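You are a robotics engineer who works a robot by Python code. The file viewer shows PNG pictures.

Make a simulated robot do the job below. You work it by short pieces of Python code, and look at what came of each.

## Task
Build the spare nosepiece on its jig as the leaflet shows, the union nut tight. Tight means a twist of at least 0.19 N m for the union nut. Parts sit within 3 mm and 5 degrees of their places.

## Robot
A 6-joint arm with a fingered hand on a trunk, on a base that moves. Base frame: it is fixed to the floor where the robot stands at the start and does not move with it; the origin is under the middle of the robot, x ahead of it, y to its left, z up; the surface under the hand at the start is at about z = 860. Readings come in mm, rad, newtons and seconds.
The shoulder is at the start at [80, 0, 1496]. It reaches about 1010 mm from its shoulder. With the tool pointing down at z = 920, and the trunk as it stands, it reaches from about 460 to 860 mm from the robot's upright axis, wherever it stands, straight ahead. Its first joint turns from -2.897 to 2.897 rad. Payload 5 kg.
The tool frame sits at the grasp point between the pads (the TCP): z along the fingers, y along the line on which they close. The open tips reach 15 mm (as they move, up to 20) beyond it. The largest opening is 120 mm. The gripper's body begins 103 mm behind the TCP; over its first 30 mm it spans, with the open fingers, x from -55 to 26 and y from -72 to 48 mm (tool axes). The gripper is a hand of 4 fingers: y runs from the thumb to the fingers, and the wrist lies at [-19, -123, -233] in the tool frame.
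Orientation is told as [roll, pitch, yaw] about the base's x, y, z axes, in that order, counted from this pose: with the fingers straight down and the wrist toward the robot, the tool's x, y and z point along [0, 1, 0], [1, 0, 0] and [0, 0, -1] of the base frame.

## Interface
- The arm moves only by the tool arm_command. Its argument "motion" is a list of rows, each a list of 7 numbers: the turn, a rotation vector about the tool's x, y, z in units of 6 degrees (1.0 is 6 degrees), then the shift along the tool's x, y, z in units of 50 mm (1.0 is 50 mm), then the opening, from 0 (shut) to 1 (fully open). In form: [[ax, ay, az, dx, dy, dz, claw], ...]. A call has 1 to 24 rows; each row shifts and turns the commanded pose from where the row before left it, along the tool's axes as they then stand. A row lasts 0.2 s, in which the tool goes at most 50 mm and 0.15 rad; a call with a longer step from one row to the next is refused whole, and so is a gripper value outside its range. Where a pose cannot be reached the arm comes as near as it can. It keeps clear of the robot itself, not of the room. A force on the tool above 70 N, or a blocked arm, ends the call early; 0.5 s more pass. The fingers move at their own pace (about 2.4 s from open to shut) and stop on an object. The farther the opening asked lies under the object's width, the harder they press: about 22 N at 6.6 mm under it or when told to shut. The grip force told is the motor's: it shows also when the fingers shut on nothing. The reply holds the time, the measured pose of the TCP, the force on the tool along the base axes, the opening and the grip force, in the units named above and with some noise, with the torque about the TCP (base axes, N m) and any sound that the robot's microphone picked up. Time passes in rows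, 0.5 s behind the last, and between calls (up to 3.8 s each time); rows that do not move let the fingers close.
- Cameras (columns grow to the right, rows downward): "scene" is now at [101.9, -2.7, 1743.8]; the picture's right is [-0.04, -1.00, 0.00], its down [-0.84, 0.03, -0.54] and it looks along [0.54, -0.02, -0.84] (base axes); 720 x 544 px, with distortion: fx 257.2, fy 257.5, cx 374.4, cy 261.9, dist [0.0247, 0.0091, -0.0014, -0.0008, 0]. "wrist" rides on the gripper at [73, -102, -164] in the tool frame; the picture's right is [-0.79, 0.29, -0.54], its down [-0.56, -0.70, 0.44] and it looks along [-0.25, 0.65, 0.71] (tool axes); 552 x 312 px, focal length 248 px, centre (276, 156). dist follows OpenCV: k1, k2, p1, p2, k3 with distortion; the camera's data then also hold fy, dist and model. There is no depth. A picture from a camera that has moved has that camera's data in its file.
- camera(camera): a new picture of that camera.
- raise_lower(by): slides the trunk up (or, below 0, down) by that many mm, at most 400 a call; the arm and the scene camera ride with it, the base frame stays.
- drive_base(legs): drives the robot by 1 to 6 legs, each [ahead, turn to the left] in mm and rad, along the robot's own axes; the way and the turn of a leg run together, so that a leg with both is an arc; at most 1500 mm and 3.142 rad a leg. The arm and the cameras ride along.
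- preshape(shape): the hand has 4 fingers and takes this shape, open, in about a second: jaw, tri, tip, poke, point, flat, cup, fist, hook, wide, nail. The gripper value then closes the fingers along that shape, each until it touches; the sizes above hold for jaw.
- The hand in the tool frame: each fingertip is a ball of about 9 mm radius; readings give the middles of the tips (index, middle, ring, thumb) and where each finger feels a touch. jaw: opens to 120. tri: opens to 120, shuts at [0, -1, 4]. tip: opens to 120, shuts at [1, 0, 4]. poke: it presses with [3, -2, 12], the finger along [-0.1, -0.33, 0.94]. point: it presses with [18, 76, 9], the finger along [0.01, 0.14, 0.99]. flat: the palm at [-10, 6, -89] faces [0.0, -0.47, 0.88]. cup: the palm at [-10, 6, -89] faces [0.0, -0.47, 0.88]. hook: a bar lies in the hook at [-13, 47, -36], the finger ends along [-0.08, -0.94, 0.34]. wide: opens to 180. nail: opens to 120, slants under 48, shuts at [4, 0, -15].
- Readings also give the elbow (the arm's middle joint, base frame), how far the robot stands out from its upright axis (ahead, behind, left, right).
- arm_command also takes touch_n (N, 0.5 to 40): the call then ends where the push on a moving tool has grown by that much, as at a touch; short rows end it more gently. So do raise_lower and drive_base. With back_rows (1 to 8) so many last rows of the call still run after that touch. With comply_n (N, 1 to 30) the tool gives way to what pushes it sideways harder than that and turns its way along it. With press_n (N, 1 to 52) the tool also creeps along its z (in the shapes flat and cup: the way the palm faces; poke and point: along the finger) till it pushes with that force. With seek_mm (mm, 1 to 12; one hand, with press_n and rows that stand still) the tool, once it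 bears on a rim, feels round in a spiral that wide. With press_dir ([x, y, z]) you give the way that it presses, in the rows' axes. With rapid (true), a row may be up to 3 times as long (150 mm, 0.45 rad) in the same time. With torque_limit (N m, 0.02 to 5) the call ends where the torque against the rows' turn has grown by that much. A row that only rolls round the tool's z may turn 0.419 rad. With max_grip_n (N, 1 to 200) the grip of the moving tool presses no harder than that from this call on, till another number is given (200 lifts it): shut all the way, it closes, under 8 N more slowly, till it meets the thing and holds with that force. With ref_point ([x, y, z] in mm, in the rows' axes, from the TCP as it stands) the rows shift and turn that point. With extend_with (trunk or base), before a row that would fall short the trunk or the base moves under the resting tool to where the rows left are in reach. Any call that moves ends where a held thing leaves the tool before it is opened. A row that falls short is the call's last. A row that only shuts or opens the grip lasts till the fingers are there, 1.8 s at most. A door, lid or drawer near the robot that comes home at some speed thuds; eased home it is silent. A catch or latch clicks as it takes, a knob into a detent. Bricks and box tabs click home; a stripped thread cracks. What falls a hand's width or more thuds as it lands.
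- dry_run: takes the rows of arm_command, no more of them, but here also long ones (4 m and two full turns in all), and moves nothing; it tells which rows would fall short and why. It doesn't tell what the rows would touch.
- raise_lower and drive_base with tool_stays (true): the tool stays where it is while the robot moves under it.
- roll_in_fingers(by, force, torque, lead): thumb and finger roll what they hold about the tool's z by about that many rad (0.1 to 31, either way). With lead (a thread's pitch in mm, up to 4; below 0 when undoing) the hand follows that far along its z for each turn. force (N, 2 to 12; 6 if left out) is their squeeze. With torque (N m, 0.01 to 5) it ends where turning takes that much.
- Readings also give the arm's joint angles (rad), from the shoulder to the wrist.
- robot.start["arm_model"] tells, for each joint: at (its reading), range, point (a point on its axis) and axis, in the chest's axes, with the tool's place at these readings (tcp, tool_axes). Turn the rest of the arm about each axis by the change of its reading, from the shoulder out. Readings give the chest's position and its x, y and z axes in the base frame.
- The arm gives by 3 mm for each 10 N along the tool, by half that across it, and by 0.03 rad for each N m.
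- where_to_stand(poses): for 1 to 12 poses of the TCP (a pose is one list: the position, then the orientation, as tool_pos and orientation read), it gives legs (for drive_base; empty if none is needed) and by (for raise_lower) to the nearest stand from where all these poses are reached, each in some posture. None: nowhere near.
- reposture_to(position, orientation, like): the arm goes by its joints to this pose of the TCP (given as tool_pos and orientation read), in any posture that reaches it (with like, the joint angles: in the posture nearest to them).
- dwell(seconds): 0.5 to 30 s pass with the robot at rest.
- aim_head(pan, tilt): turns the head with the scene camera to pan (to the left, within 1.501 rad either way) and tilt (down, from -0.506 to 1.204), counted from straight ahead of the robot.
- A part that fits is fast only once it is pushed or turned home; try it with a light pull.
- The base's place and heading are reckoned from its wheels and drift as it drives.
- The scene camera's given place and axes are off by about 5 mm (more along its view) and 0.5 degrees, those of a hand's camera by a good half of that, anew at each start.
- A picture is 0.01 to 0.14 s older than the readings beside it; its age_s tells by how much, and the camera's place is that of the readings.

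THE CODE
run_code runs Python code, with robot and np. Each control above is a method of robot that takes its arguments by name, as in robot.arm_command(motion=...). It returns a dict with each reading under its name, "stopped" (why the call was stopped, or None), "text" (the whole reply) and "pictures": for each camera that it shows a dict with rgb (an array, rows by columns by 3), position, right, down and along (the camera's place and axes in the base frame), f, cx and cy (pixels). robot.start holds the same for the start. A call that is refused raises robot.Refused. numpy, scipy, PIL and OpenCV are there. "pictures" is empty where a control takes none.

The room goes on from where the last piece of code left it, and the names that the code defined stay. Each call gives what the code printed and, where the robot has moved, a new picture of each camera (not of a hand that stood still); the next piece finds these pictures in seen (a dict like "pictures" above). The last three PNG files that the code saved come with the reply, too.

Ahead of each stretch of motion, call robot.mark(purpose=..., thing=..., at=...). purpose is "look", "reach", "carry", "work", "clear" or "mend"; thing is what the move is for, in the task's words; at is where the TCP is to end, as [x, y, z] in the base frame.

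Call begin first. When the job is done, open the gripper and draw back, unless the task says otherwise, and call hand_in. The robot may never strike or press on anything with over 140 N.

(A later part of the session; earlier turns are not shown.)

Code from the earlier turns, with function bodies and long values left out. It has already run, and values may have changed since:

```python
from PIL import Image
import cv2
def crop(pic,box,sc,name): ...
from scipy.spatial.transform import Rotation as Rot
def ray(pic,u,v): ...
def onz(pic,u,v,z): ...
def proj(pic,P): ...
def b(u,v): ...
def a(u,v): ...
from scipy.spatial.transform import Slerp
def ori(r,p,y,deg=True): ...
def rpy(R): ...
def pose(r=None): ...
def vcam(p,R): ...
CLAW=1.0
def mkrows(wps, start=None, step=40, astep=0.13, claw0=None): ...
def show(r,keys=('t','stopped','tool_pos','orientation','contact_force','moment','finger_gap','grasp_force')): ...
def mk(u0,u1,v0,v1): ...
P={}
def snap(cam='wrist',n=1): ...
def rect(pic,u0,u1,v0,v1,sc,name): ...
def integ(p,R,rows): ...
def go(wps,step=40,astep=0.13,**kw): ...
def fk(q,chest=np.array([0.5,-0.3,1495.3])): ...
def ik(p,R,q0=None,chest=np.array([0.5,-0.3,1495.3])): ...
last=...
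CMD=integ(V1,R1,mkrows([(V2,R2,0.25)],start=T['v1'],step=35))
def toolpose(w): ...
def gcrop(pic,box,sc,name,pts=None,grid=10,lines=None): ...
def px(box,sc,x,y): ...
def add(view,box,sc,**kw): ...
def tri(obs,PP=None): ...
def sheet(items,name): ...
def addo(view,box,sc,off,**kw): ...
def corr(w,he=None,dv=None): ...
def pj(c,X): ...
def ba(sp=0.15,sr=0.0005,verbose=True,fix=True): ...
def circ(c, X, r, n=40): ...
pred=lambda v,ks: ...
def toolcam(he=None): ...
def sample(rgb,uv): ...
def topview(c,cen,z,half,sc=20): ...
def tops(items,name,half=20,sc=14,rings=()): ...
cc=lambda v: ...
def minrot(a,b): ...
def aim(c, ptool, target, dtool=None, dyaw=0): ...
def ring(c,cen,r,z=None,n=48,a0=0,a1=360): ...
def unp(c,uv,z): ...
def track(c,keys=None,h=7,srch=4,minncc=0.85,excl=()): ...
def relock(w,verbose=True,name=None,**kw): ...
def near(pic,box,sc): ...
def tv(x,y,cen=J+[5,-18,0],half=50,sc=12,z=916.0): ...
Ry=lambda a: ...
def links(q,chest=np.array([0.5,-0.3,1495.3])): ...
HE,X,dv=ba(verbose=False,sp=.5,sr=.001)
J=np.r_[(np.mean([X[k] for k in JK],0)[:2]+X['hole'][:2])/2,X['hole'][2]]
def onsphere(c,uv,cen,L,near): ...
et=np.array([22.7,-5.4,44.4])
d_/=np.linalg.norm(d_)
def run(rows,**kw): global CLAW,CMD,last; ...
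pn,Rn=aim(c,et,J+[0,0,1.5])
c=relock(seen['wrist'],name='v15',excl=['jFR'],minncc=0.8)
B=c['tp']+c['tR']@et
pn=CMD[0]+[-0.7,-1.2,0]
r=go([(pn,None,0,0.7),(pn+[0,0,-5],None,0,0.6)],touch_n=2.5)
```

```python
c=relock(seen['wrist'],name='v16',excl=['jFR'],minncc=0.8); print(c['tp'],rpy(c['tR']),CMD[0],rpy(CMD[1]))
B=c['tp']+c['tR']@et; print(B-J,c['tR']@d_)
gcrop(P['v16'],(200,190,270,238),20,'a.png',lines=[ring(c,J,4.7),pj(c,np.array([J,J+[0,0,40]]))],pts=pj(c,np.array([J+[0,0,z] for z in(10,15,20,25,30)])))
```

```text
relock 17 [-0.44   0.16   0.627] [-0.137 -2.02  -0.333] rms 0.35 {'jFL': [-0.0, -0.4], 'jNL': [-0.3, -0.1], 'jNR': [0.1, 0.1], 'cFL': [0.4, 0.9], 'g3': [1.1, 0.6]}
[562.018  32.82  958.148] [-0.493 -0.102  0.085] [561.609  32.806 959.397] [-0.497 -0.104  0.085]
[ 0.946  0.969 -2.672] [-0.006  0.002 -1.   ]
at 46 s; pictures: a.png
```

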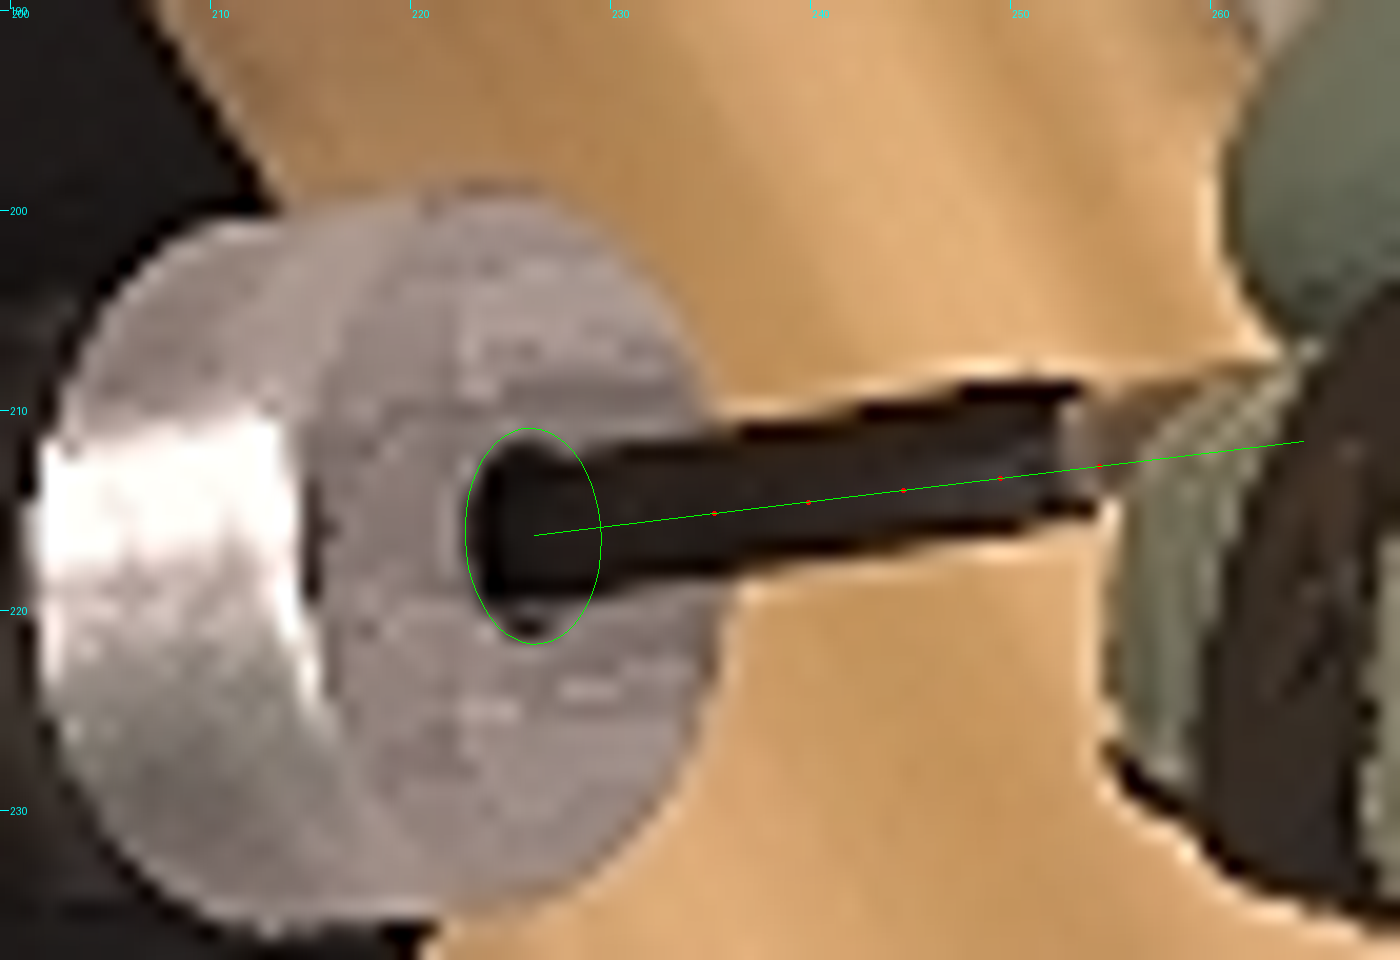

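```python
CMD=(np.array([560.9,31.6,958.1]),CMD[1])
def enh(c,cen,z,half,sc,lo,hi):
    g=np.arange(-half,half,1/sc); A,B=np.meshgrid(g,g)
    Xs=np.stack([cen[0]-B,cen[1]-A,np.full_like(A,z)],-1); uv=pj(c,Xs.reshape(-1,3)).reshape(*A.shape,2)
    im=cv2.remap(c['rgb'].astype(np.float32).mean(2),uv[...,0].astype(np.float32),uv[...,1].astype(np.float32),cv2.INTER_LINEAR)
    return ((im-lo)/(hi-lo)*255).clip(0,255).astype(np.uint8)
top=np.hstack([enh(cc(v),J,J[2],7,28,lo,hi) for v,lo,hi in(('v1',45,110),('v2',45,100),('v6',35,130),('v13',25,150))])
bot=np.hstack([enh(cc(v),J,J[2],7,28,lo,hi) for v,lo,hi in(('v1',50,190),('v2',50,150),('v6',80,170),('v13',80,190))])
Image.fromarray(np.vstack([top,bot])).save('a.png')
for v in('v1','v2','v6','v13'): d=J-cc(v)['position']; print(v,d[:2]/-d[2])
S=Image.new('RGB',(1500,520))
for i,(v,k) in enumerate((('v9','bithole'),('v14','bithole'),('v11','bithole'))): S.paste(topview(cc(v),X[k],X[k][2],8,30),(i*490,0))
S.save('b.png')
```

```text
v1 [0.304 0.144]
v2 [ 0.259 -0.113]
v6 [ 0.402 -0.34 ]
v13 [ 0.772 -0.835]
at 46 s; pictures: a.png, b.png
```

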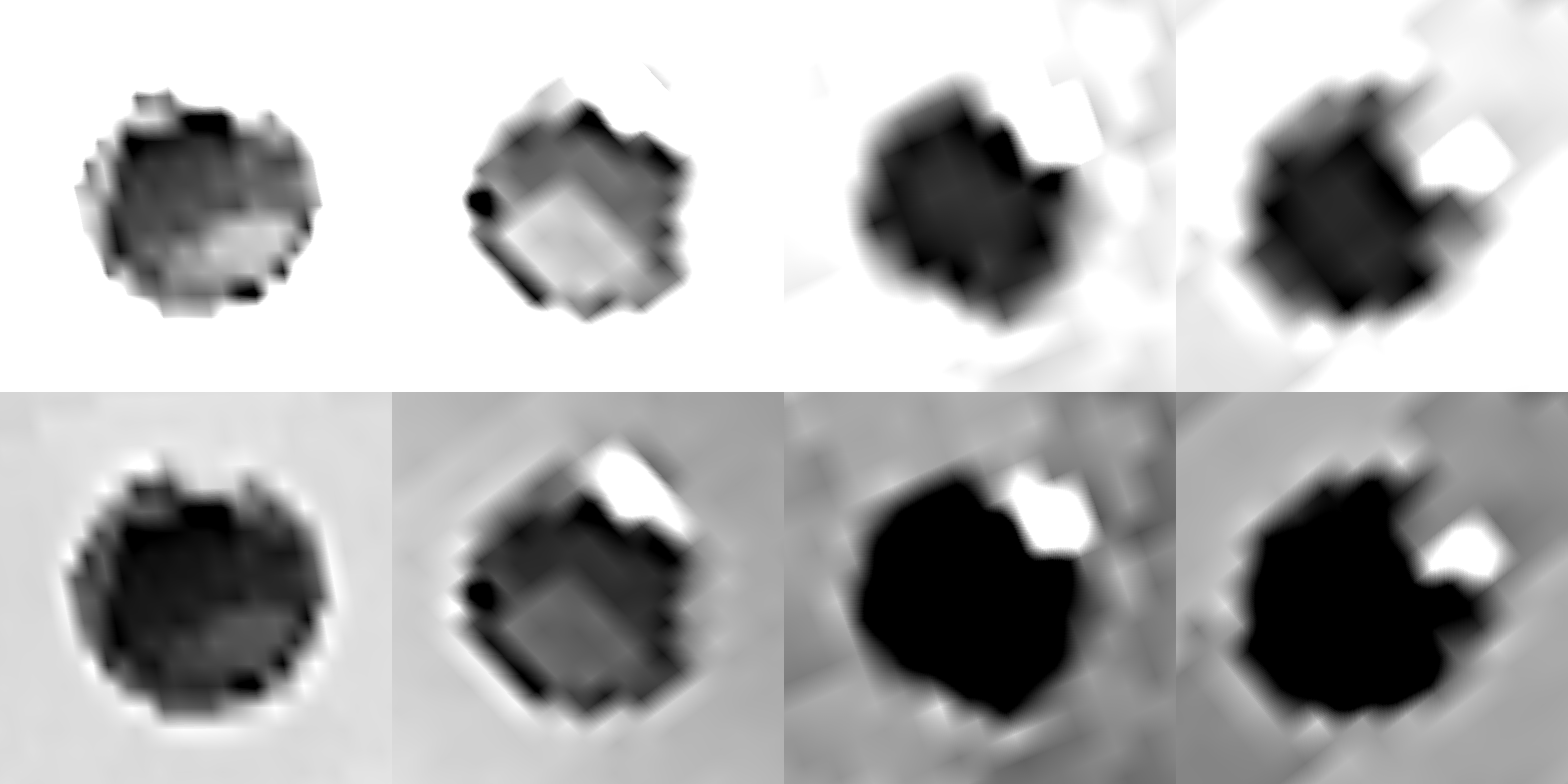

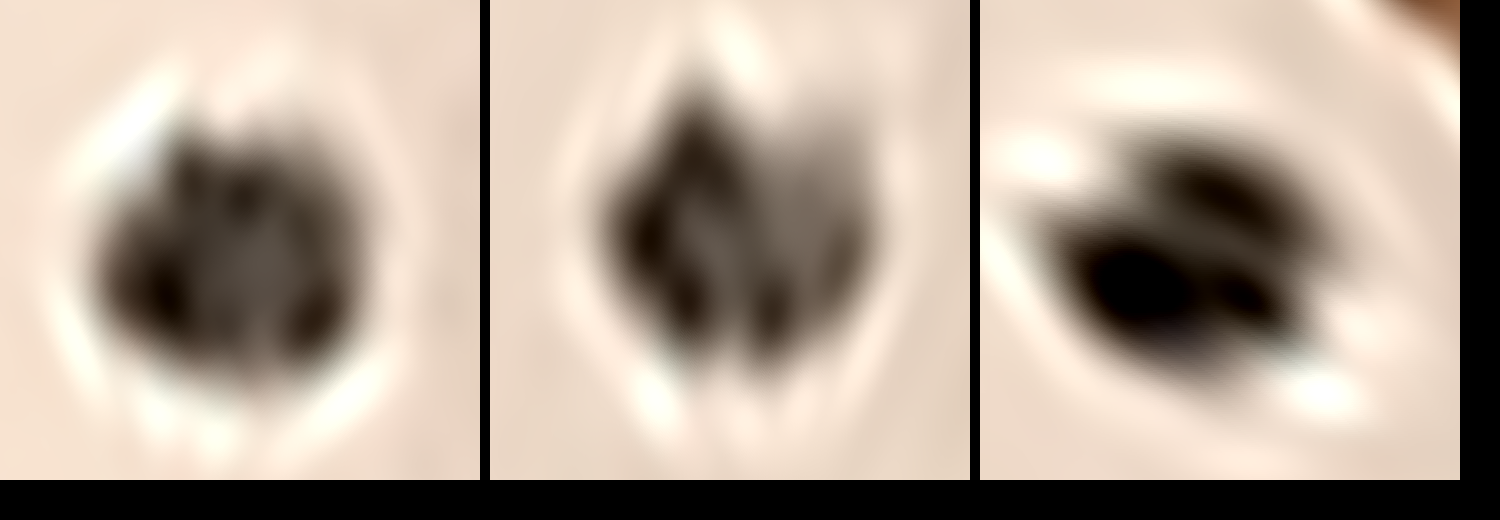

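```python
Rz=lambda a:Rot.from_euler('z',a,degrees=True).as_matrix()
def turnwps(axis_pt,tot,step,claw,dz=0):
    n=int(round(abs(tot)/step)); out=[]
    for i in range(1,n+1):
        Q=Rz(tot*i/n); out.append((axis_pt+Q@(CMD[0]-axis_pt)+[0,0,dz*i/n],Q@CMD[1],claw))
    return out
ax=CMD[0]+CMD[1]@np.array([0.9,-0.4,4.1]); ax[:2]=(ax[:2]+J[:2])/2; print(ax)
print(robot.dry_run(motion=mkrows(turnwps(ax,62,6,0),start=CMD))['text'])
robot.mark(purpose='work',thing='bit',at=(CMD[0]-[0,0,12]).tolist())
rows=mkrows(turnwps(ax,32,2,0),start=CMD); cpre=CMD
r=run(rows,press_n=2,press_dir=(CMD[1].T@np.array([0,0,-1.])).tolist()); print(r['text'])
cplan=integ(*cpre,rows); print(cplan[0],rpy(cplan[1]))
```

```text
[560.954  30.631 954.047]
every row is in reach
fingertips at the last pose, as now bent (base frame): [[565.0, 40.0, 954.0], [536.0, 32.0, 1023.0], [548.0, 21.0, 1040.0], [559.0, 23.0, 954.0]]
resync to reading
t: 49.4
tool_pos: [561.4, 32.9, 954.3]
orientation: [-0.496, -0.109, 0.633]
contact_force: [-0.7, -0.3, -0.4]
moment: [-0.01, 0.02, 0.0]
finger_gap: 0.0
grasp_force: 4.9
shape: tip
fingertips: [[2.1, 7.6, 5.4], [-11.7, -4.5, -56.0], [-32.9, -7.7, -66.4], [-0.3, -8.2, 4.2]]
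joint angles: [-0.072, -0.157, 0.0, 2.037, 0.045, -0.997, -0.714]
elbow: [53.6, -5.3, 1089.9]
joints allow a turn about the tool's z of: [2.443, -1.571]
trunk travel left (down, up): [-775.0, 65.0]
robot x, y, heading: [0.1, -1.3, -0.001]
stands out: [606.0, 296.0, 338.0, 338.0]
chest position: [0.3, -0.3, 1496.2]
chest axes: [[1.0, 0.0, -0.0001], [0.0, 1.0, -0.0001], [0.0001, 0.0001, 1.0]]
head pan, tilt: [-0.04, 0.998]
stopped in row 16: the held thing left the tool; the commanded pose is now the measured one
[560.395  31.424 958.1  ] [-0.497 -0.104  0.644]
at 49 s; pictures: scene, wrist
```

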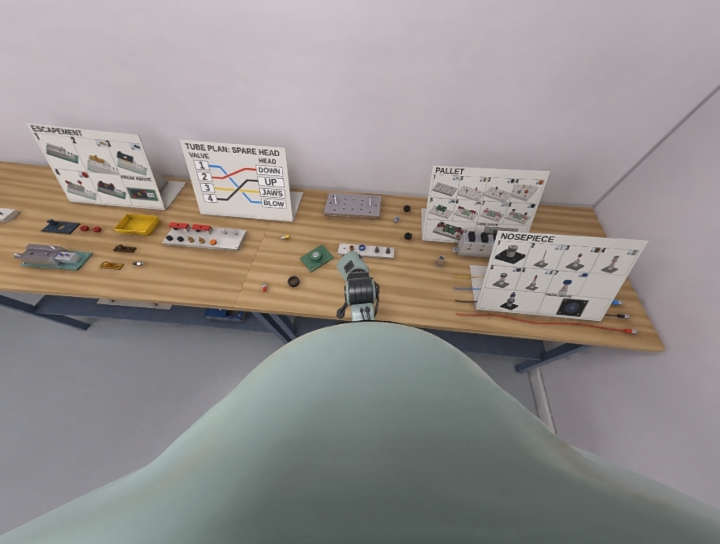

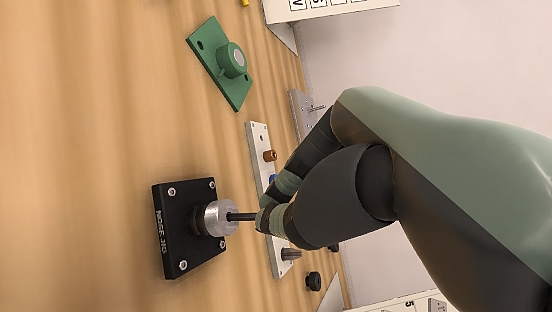

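```python
c=relock(seen['wrist'],name='v17',minncc=0.8); print(c['tp'],rpy(c['tR']))
gcrop(P['v17'],(200,180,300,245),14,'a.png',lines=[ring(c,J,4.7),pj(c,np.array([J,J+[0,0,70]]))],pts=pj(c,np.array([J+[0,0,z] for z in(10,15,20,25,30)])))
gcrop(P['v17'],(215,200,275,235),24,'b.png')
```

```text
relock 15 [-0.809 -0.57   1.21 ] [ 0.584 -0.447 -1.793] rms 0.38 {'jFL': [0.5, -0.3], 'jNL': [-0.1, 0.1], 'jNR': [-0.1, 0.2], 'cFL': [-0.5, -0.2], 'g3': [1.1, 0.1], 'g4': [1.4, -0.0]}
[560.948  33.098 954.487] [-0.495 -0.109  0.634]
at 49 s; pictures: a.png, b.png
```

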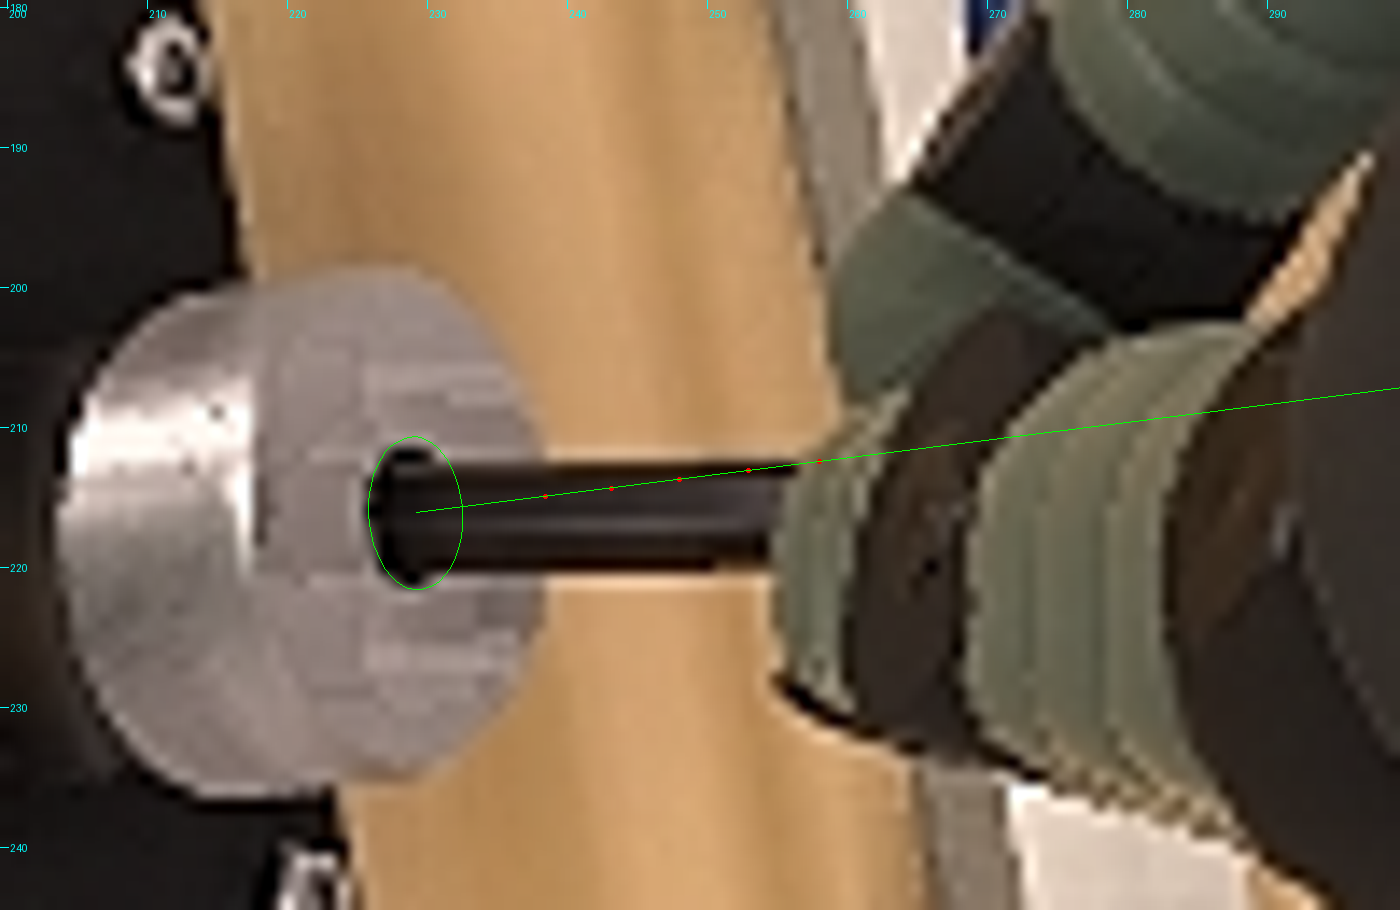

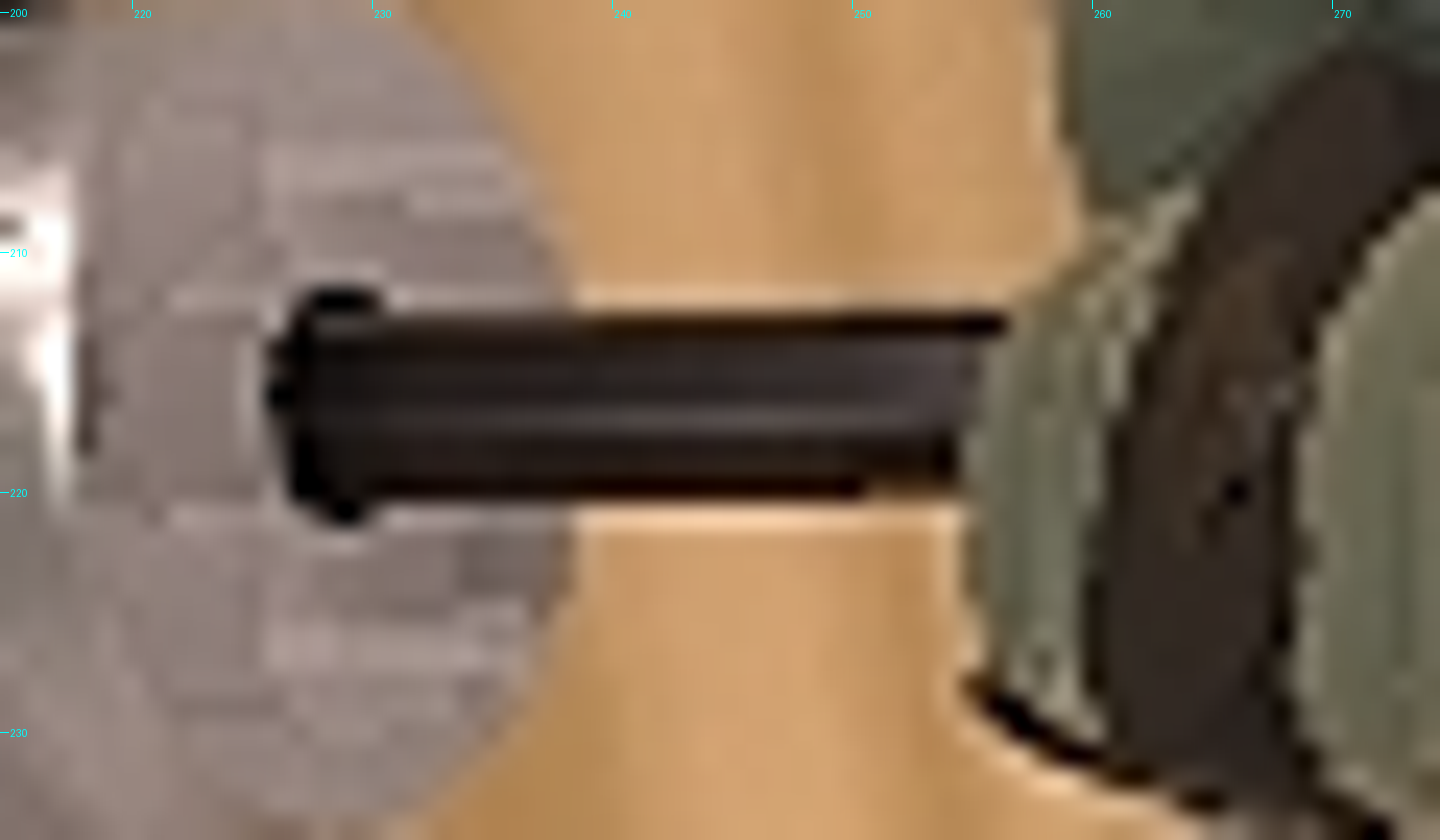

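```python
CMD=(c['tp']*.5+np.array(last['tool_pos'])*.5,CMD[1])
pn=CMD[0]+CMD[1]@np.array([3,0,-6.]); pn2=CMD[0]+CMD[1]@np.array([-8,-10,-52.])
print(pn2, pj(vcam(pn2,CMD[1]),np.array([J,J+[8,-11,70]])))
robot.mark(purpose='mend',thing='bit',at=pn2.tolist())
r=go([(pn,None,0.05,3),(CMD[0]+CMD[1]@np.array([6,0,-30.]),None,0.2,8)]); print(r['fingertips'],r.get('touch'))
```

```text
[ 538.337   38.21  1002.553] [[208.26  215.642]
 [271.334 216.844]]
{'t': 51.6, 'stopped': None, 'tool_pos': [548.2, 46.0, 979.1], 'orientation': [-0.496, -0.109, 0.633], 'contact_force': [-0.9, 0.0, 0.2], 'moment': [-0.01, 0.01, 0.0], 'finger_gap': 20.2, 'grasp_force': 0.0}
[[1.4, 19.9, 4.6], [-11.7, -4.5, -56.0], [-33.3, -8.7, -64.6], [-1.1, -21.3, 4.4]] None
at 52 s; pictures: scene, wrist
```

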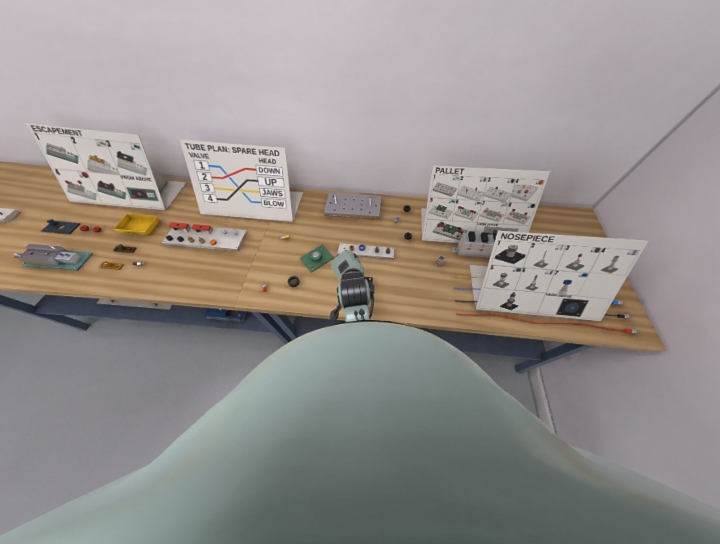

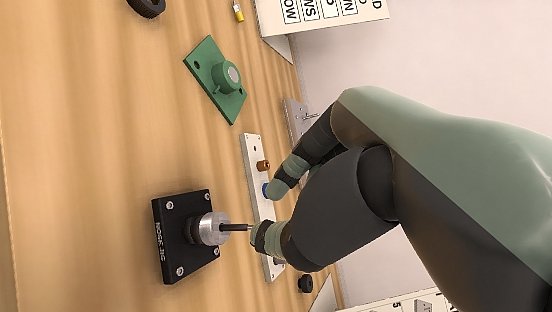

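```python
c=relock(seen['wrist'],name='v18',minncc=0.8); print(c['tp'],rpy(c['tR']),CMD[0])
gcrop(P['v18'],(195,185,305,255),13,'a.png',lines=[ring(c,J,4.7),pj(c,np.array([J,J+[0,0,70]]))],pts=pj(c,np.array([J+[0,0,z] for z in(10,15,20,25,30)])))
gcrop(seen['scene'],(340,255,385,300),20,'b.png',grid=5)
```

```text
relock 15 [-0.984 -1.373  0.47 ] [ 0.896 -1.014 -2.217] rms 0.4 {'jFL': [0.3, -0.2], 'jNL': [-0.3, 0.0], 'jNR': [-0.1, 0.3], 'cFL': [-0.4, -0.2], 'g3': [1.1, 0.3], 'g4': [1.4, 0.4]}
[547.418  46.656 977.662] [-0.495 -0.109  0.633] [547.543  47.25  977.783]
at 52 s; pictures: a.png, b.png
```

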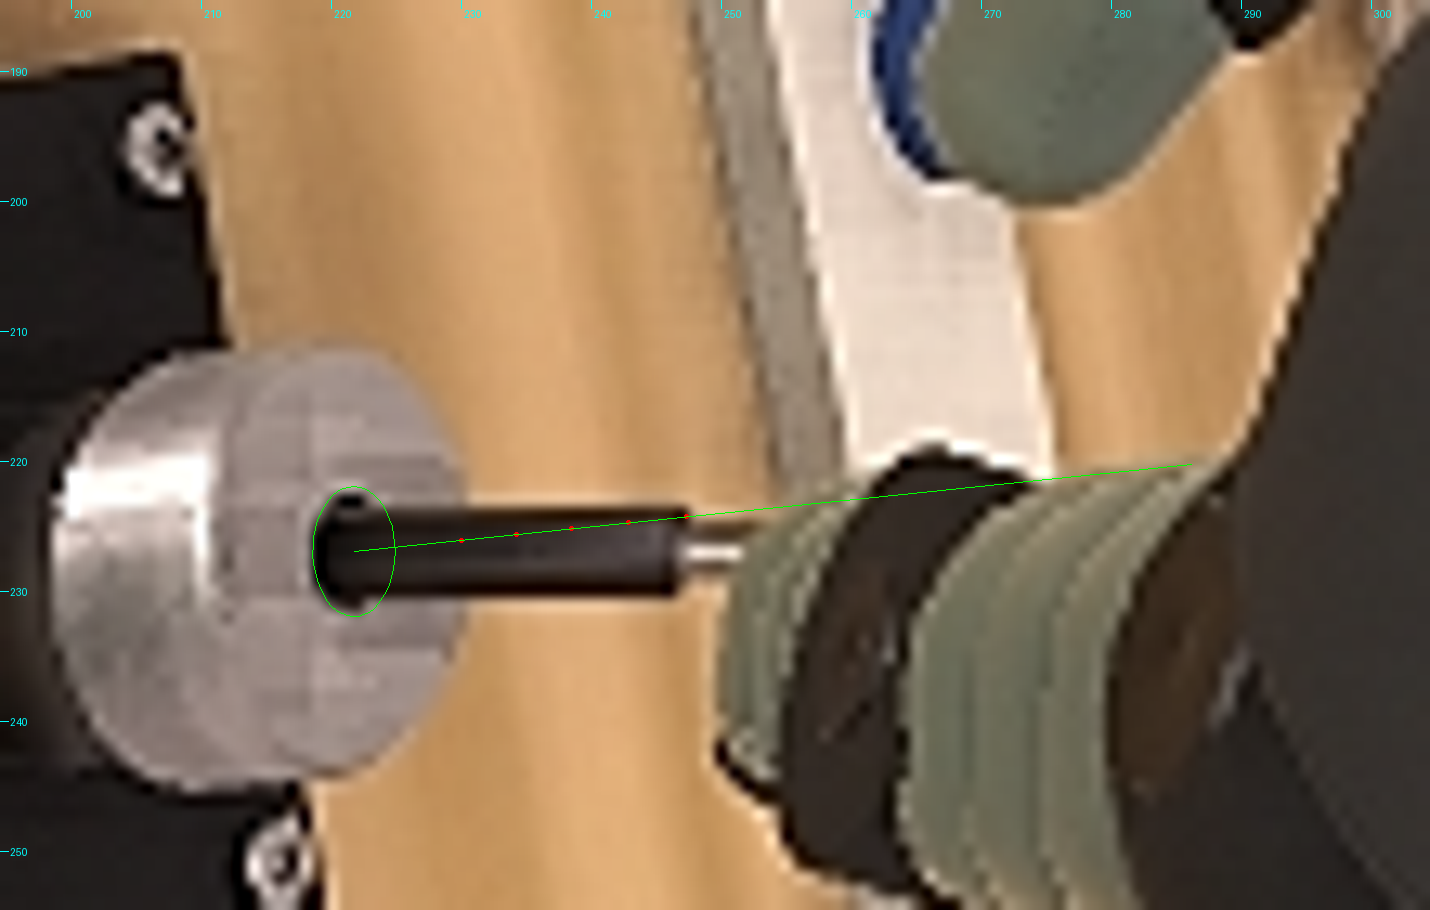

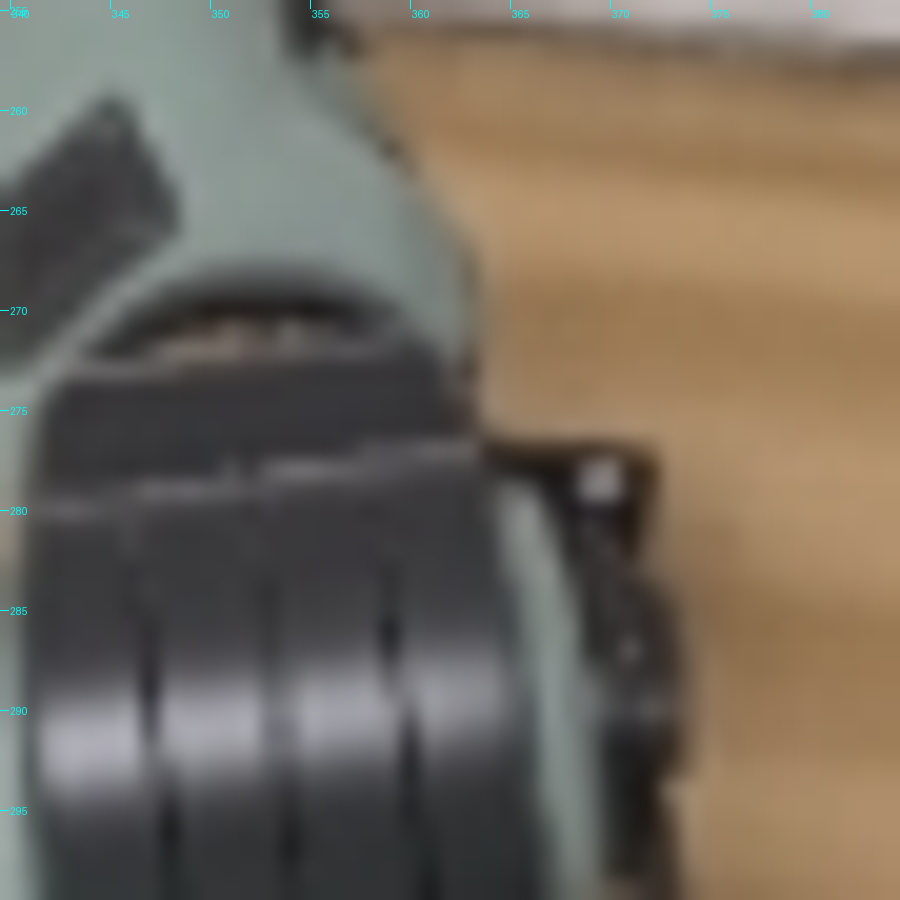

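```python
o_,dd=ray(c,247.7,226.9); piv=J+[0,0,-1.5]
for L in(26,27,28,29,30):
    sh=onsphere(c,(247.7,226.9),piv,L,piv+[5,-5,28]); print(L,sh-piv)
Rv=ori(0,0,-25); pv=np.array([563,12,1004.])
print(pj(vcam(pv,Rv),np.array([J,J+[7,-10,72]])))
sl=Slerp([0,1],Rot.from_matrix([CMD[1],Rv]))
wps=[(CMD[0]+[-4,3,22],sl(0.2).as_matrix(),0.2,10),(pv,Rv,0.2,10)]
print(robot.dry_run(motion=mkrows(wps,start=CMD))['text'])
r=go(wps)
```

```text
26 [13.152 -7.155 21.707]
27 [ 8.632 -5.567 24.97 ]
28 [ 5.812 -4.576 27.005]
29 [ 3.742 -3.85  28.499]
30 [ 1.997 -3.237 29.758]
[[210.446 232.721]
 [251.216 206.855]]
every row is in reach
fingertips at the last pose, as now bent (base frame): [[582.0, 4.0, 999.0], [556.0, 3.0, 1060.0], [543.0, -15.0, 1069.0], [544.0, 20.0, 1000.0]]
{'t': 54.2, 'stopped': None, 'tool_pos': [563.4, 10.4, 1005.8], 'orientation': [0.003, 0.006, -0.444], 'contact_force': [-0.1, 0.4, -0.1], 'moment': [0.02, -0.02, 0.01], 'finger_gap': 21.3, 'grasp_force': 0.0}
at 54 s; pictures: scene, wrist
```

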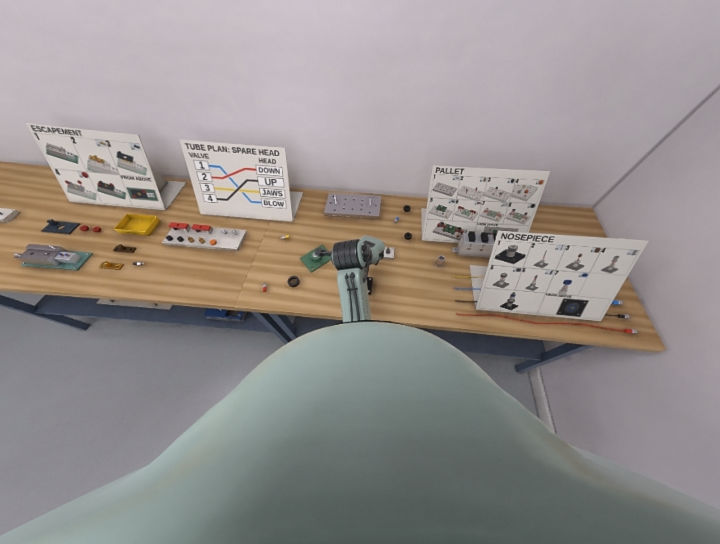

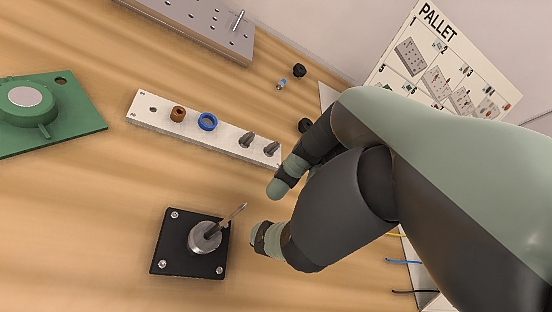

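```python
c=relock(seen['wrist'],name='v19',minncc=0.8); print(c['tp'],rpy(c['tR']),CMD[0])
gcrop(P['v19'],(190,175,290,255),14,'a.png',lines=[ring(c,J,4.7),pj(c,np.array([J,J+[0,0,70]]))],pts=pj(c,np.array([J+[0,0,z] for z in(10,15,20,25,30)])))
```

```text
relock 14 [-0.934  0.154 -0.165] [ 0.383  1.015 -0.487] rms 0.2 {'jFL': [0.1, 0.0], 'jNL': [-0.1, 0.1], 'jNR': [-0.0, 0.0], 'cFL': [0.1, -0.0], 'g3': [0.7, 0.3]}
[ 563.31    10.35  1004.466] [ 0.004  0.005 -0.442] [ 563.   12. 1004.]
at 54 s; pictures: a.png
```

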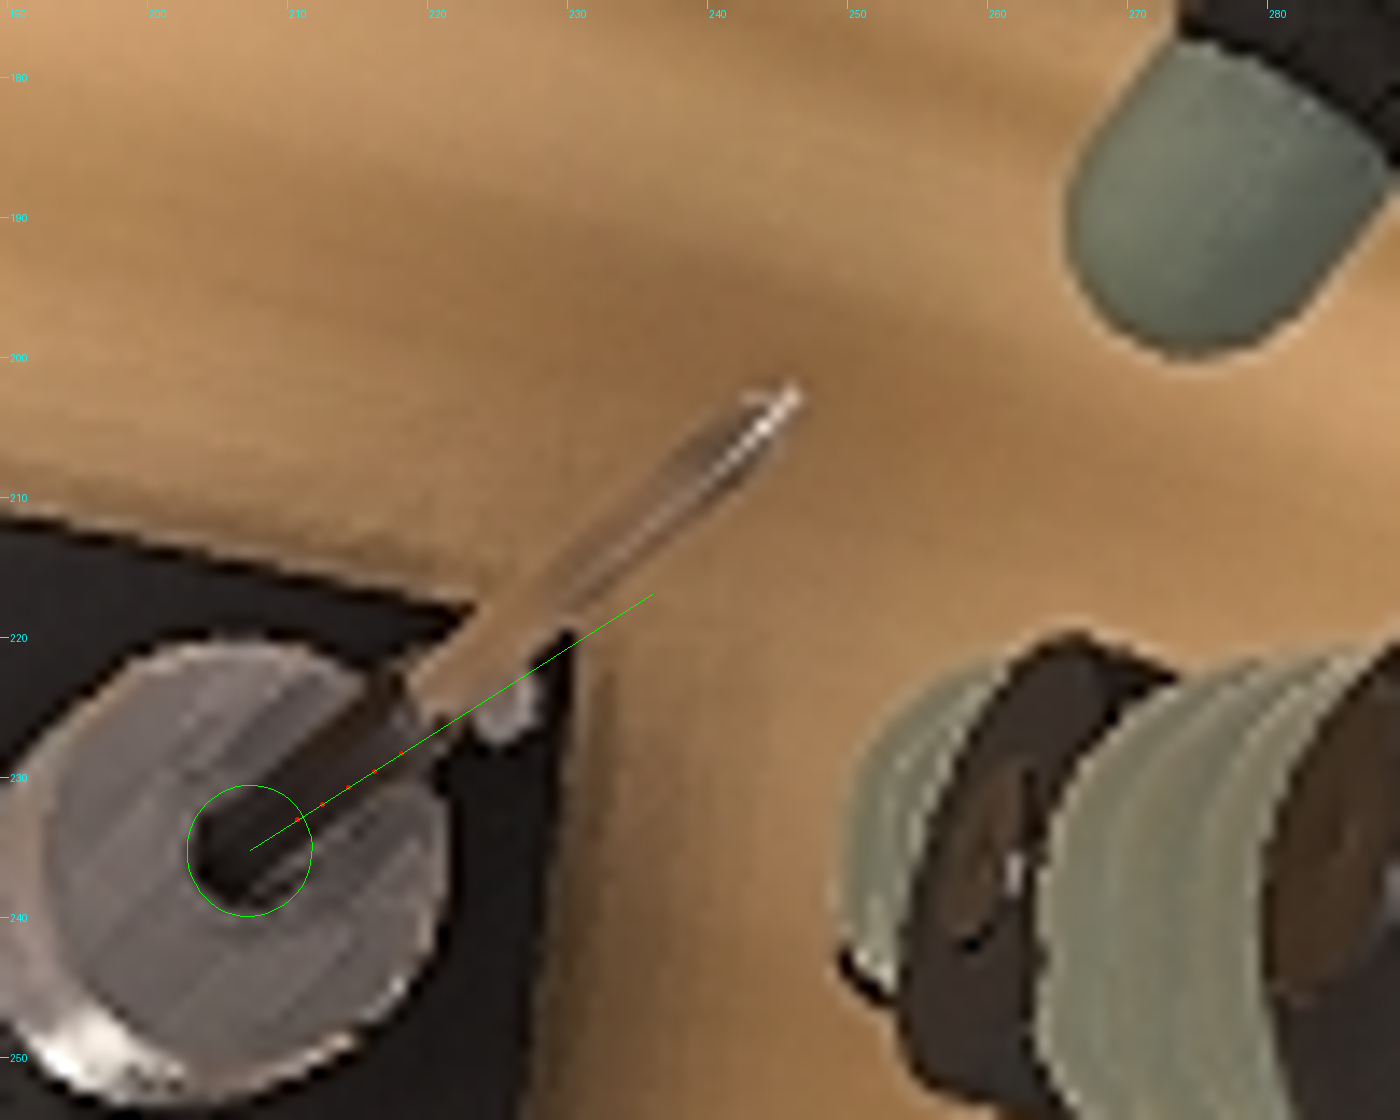

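```python
CC={v:cc(v) for v in('v17','v18','v19')}
sh,res=tri({'v18':(247.7,226.9),'v19':(220.0,223.8)},CC); print(sh-J,res)
def planeof(c,uv1,uv2):
    o,a1=ray(c,*uv1); _,a2=ray(c,*uv2); n=np.cross(a1,a2); n/=np.linalg.norm(n); return n,n@o
n1,k1=planeof(CC['v18'],(224,227.0),(246,226.9)); n2,k2=planeof(CC['v19'],(210,232.3),(246.5,202.0)); n3,k3=planeof(CC['v17'],(232,216.4),(254,216.3))
ax_=np.cross(n1,n2); ax_/=np.linalg.norm(ax_)*np.sign(ax_[2]); print(ax_,np.degrees(np.arccos(ax_[2])),ax_@n3)
b0=np.linalg.solve(np.array([n1,n2,[0,0,1]]),[k1,k2,J[2]]); print(b0-J)
o_,dd=ray(CC['v19'],246.6,201.9); tt=np.linalg.lstsq(np.stack([ax_,-dd],1),o_-b0,rcond=None)[0]; print('tip along',tt[0],'depth',74.5-tt[0], 'shoulder',(sh-b0)@ax_)
```

```text
[ 5.611 -4.009 25.505] {'v18': [-0.2, -0.5], 'v19': [0.6, 0.0]}
[ 0.202 -0.161  0.966] 14.953090582763929 -0.009779964510856037
[ 1.35 -0.67  0.  ]
tip along 69.14064045179394 depth 5.359359548206058 shoulder 26.037773262112648
at 54 s; pictures: none, as the robot has not moved
```

```python
Rw=ori(0,0,-38); PC=np.array([1.5,-0.3,4.0])
lean=np.r_[ax_[:2],0]/np.linalg.norm(ax_[:2])
pa=J+lean*17+[0,0,80]; pb=J+[0,0,20]
Qe=c['tR']@CMD[1].T
e0=(CMD[0]-c['tp'])*0.5
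wps=[(pa-Rw@PC+e0,Rw,0.27,12),(pb-Rw@PC+e0,Rw,0.25,9)]
robot.mark(purpose='mend',thing='bit',at=(pb-Rw@PC).tolist())
r=go(wps); print(r['fingertips'],r.get('touch'))
```

```text
{'t': 56.4, 'stopped': None, 'tool_pos': [560.4, 30.6, 935.2], 'orientation': [-0.002, 0.002, -0.663], 'contact_force': [0.0, 0.6, 0.0], 'moment': [-0.02, 0.03, 0.0], 'finger_gap': 30.4, 'grasp_force': 0.0}
[[0.7, 25.3, 4.9], [-11.7, -4.5, -56.0], [-33.3, -8.7, -64.6], [0.2, -26.3, 2.6]] None
at 56 s; pictures: scene, wrist
```

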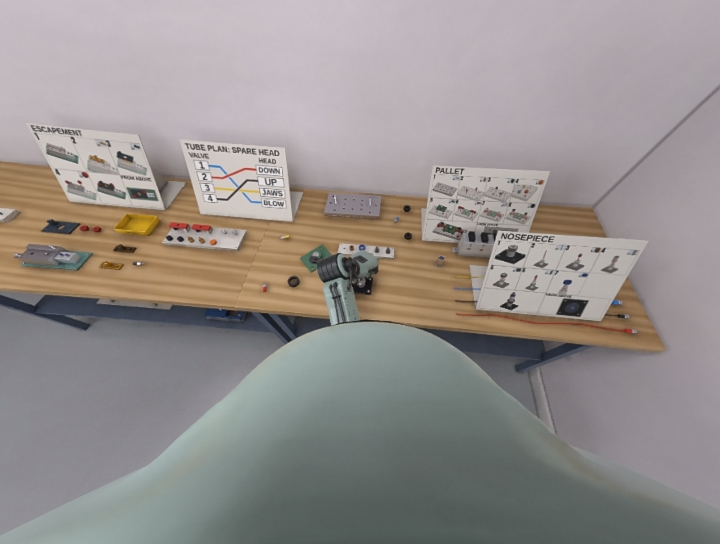

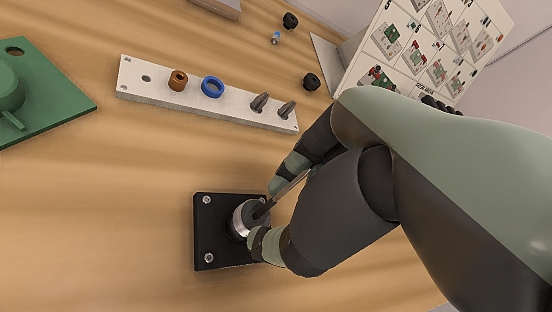

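```python
c=relock(seen['wrist'],name='v20',minncc=0.8); print(c['tp'],rpy(c['tR']),CMD[0])
print('axis in tool',c['tR'].T@(pb-c['tp']),'rod in tool',c['tR'].T@(b0+ax_*20.7-c['tp']))
gcrop(P['v20'],(220,160,320,250),12,'a.png',lines=[ring(c,J,4.7),pj(c,np.array([J,J+[0,0,70]])),pj(c,np.array([b0,b0+ax_*69]))])
```

```text
relock 10 [-0.308 -1.204  0.47 ] [-0.145  0.278  2.733] rms 0.49 {'jFL': [0.1, 0.1], 'jNL': [0.0, -0.1], 'cFL': [1.4, -0.2], 'g3': [1.4, 0.4]}
[560.304  29.662 934.475] [-0.001  0.002 -0.66 ] [560.046  30.279 934.44 ]
axis in tool [ 1.276 -0.242  3.802] rod in tool [1.497 6.576 3.792]
at 56 s; pictures: a.png
```

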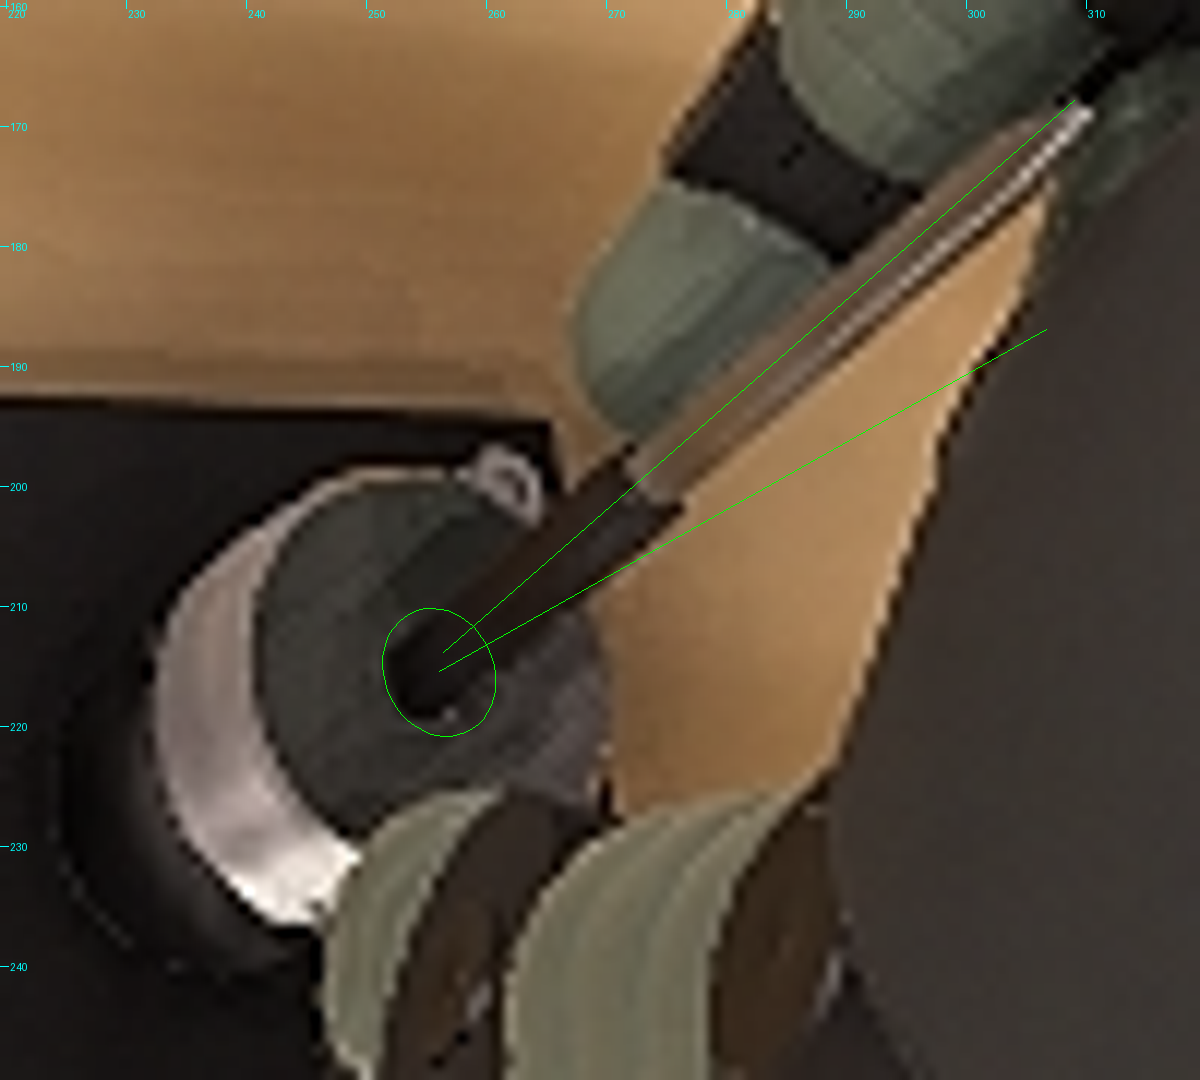

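```python
rows=[[0,0,0,0,0,0,g/120] for g in(26,22,19,16,13,10,7,7)]
r=run(rows,max_grip_n=3); print(r['text'])
```

```text
t: 59.9
tool_pos: [560.4, 30.7, 935.6]
orientation: [0.0, 0.002, -0.663]
contact_force: [0.1, 0.3, 0.0]
mean force: [-0.04, -0.13, 0.2]
moment: [-0.04, -0.03, 0.04]
finger_gap: 9.2
grasp_force: 2.7
shape: tip
fingertips: [[1.7, 12.1, 3.9], [-10.9, -4.2, -59.8], [-33.6, -7.4, -68.8], [-0.9, -11.5, 3.2]]
touch: [[2.2, 1.9, 4.3], -, -, [2.1, -1.4, 3.3]]
joint angles: [-0.237, 0.026, 0.0, 1.888, -0.492, -1.489, 0.833]
elbow: [127.5, 12.0, 1091.1]
joints allow a turn about the tool's z of: [0.873, -2.443]
trunk travel left (down, up): [-775.0, 65.0]
robot x, y, heading: [0.1, -1.3, -0.001]
stands out: [613.0, 296.0, 338.0, 338.0]
chest position: [0.3, -0.4, 1496.2]
chest axes: [[1.0, 0.0, 0.0], [0.0, 1.0, 0.0], [0.0, 0.0, 1.0]]
head pan, tilt: [-0.04, 0.998]
at 60 s; pictures: scene, wrist
```

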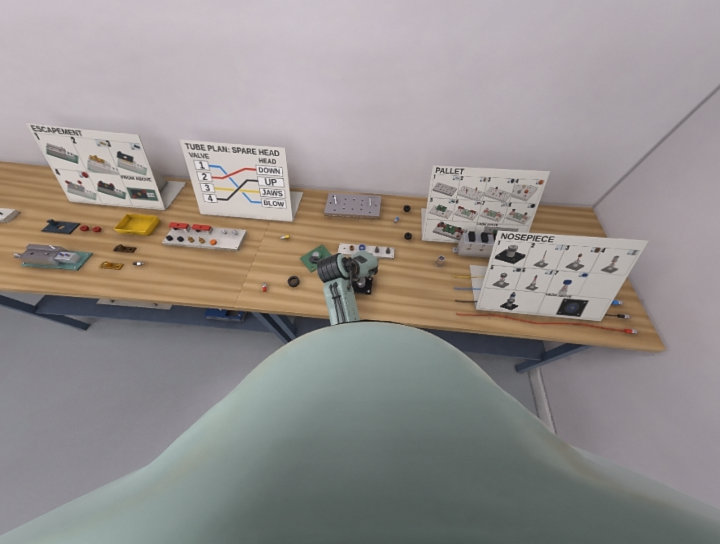

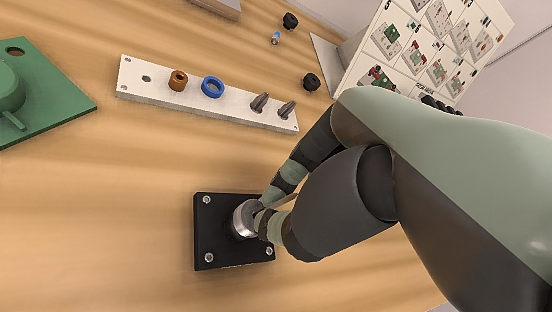

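```python
c=relock(seen['wrist'],minncc=0.8); print(c['tp'],rpy(c['tR']),CMD[0])
gcrop(seen['wrist'],(220,160,320,250),12,'a.png',lines=[ring(c,J,4.7),pj(c,np.array([J,J+[0,0,70]]))],pts=pj(c,np.array([J+[0,0,z] for z in(50,55,60,65,70)])))
```

```text
relock 10 [-0.523 -1.075  0.257] [-0.252  0.345  2.554] rms 0.5 {'jFL': [0.1, 0.1], 'jNL': [0.0, 0.0], 'cFL': [1.3, -0.3], 'g3': [1.5, 0.3]}
[560.127  29.846 934.553] [-0.     0.001 -0.66 ] [560.046  30.279 934.44 ]
at 60 s; pictures: a.png
```

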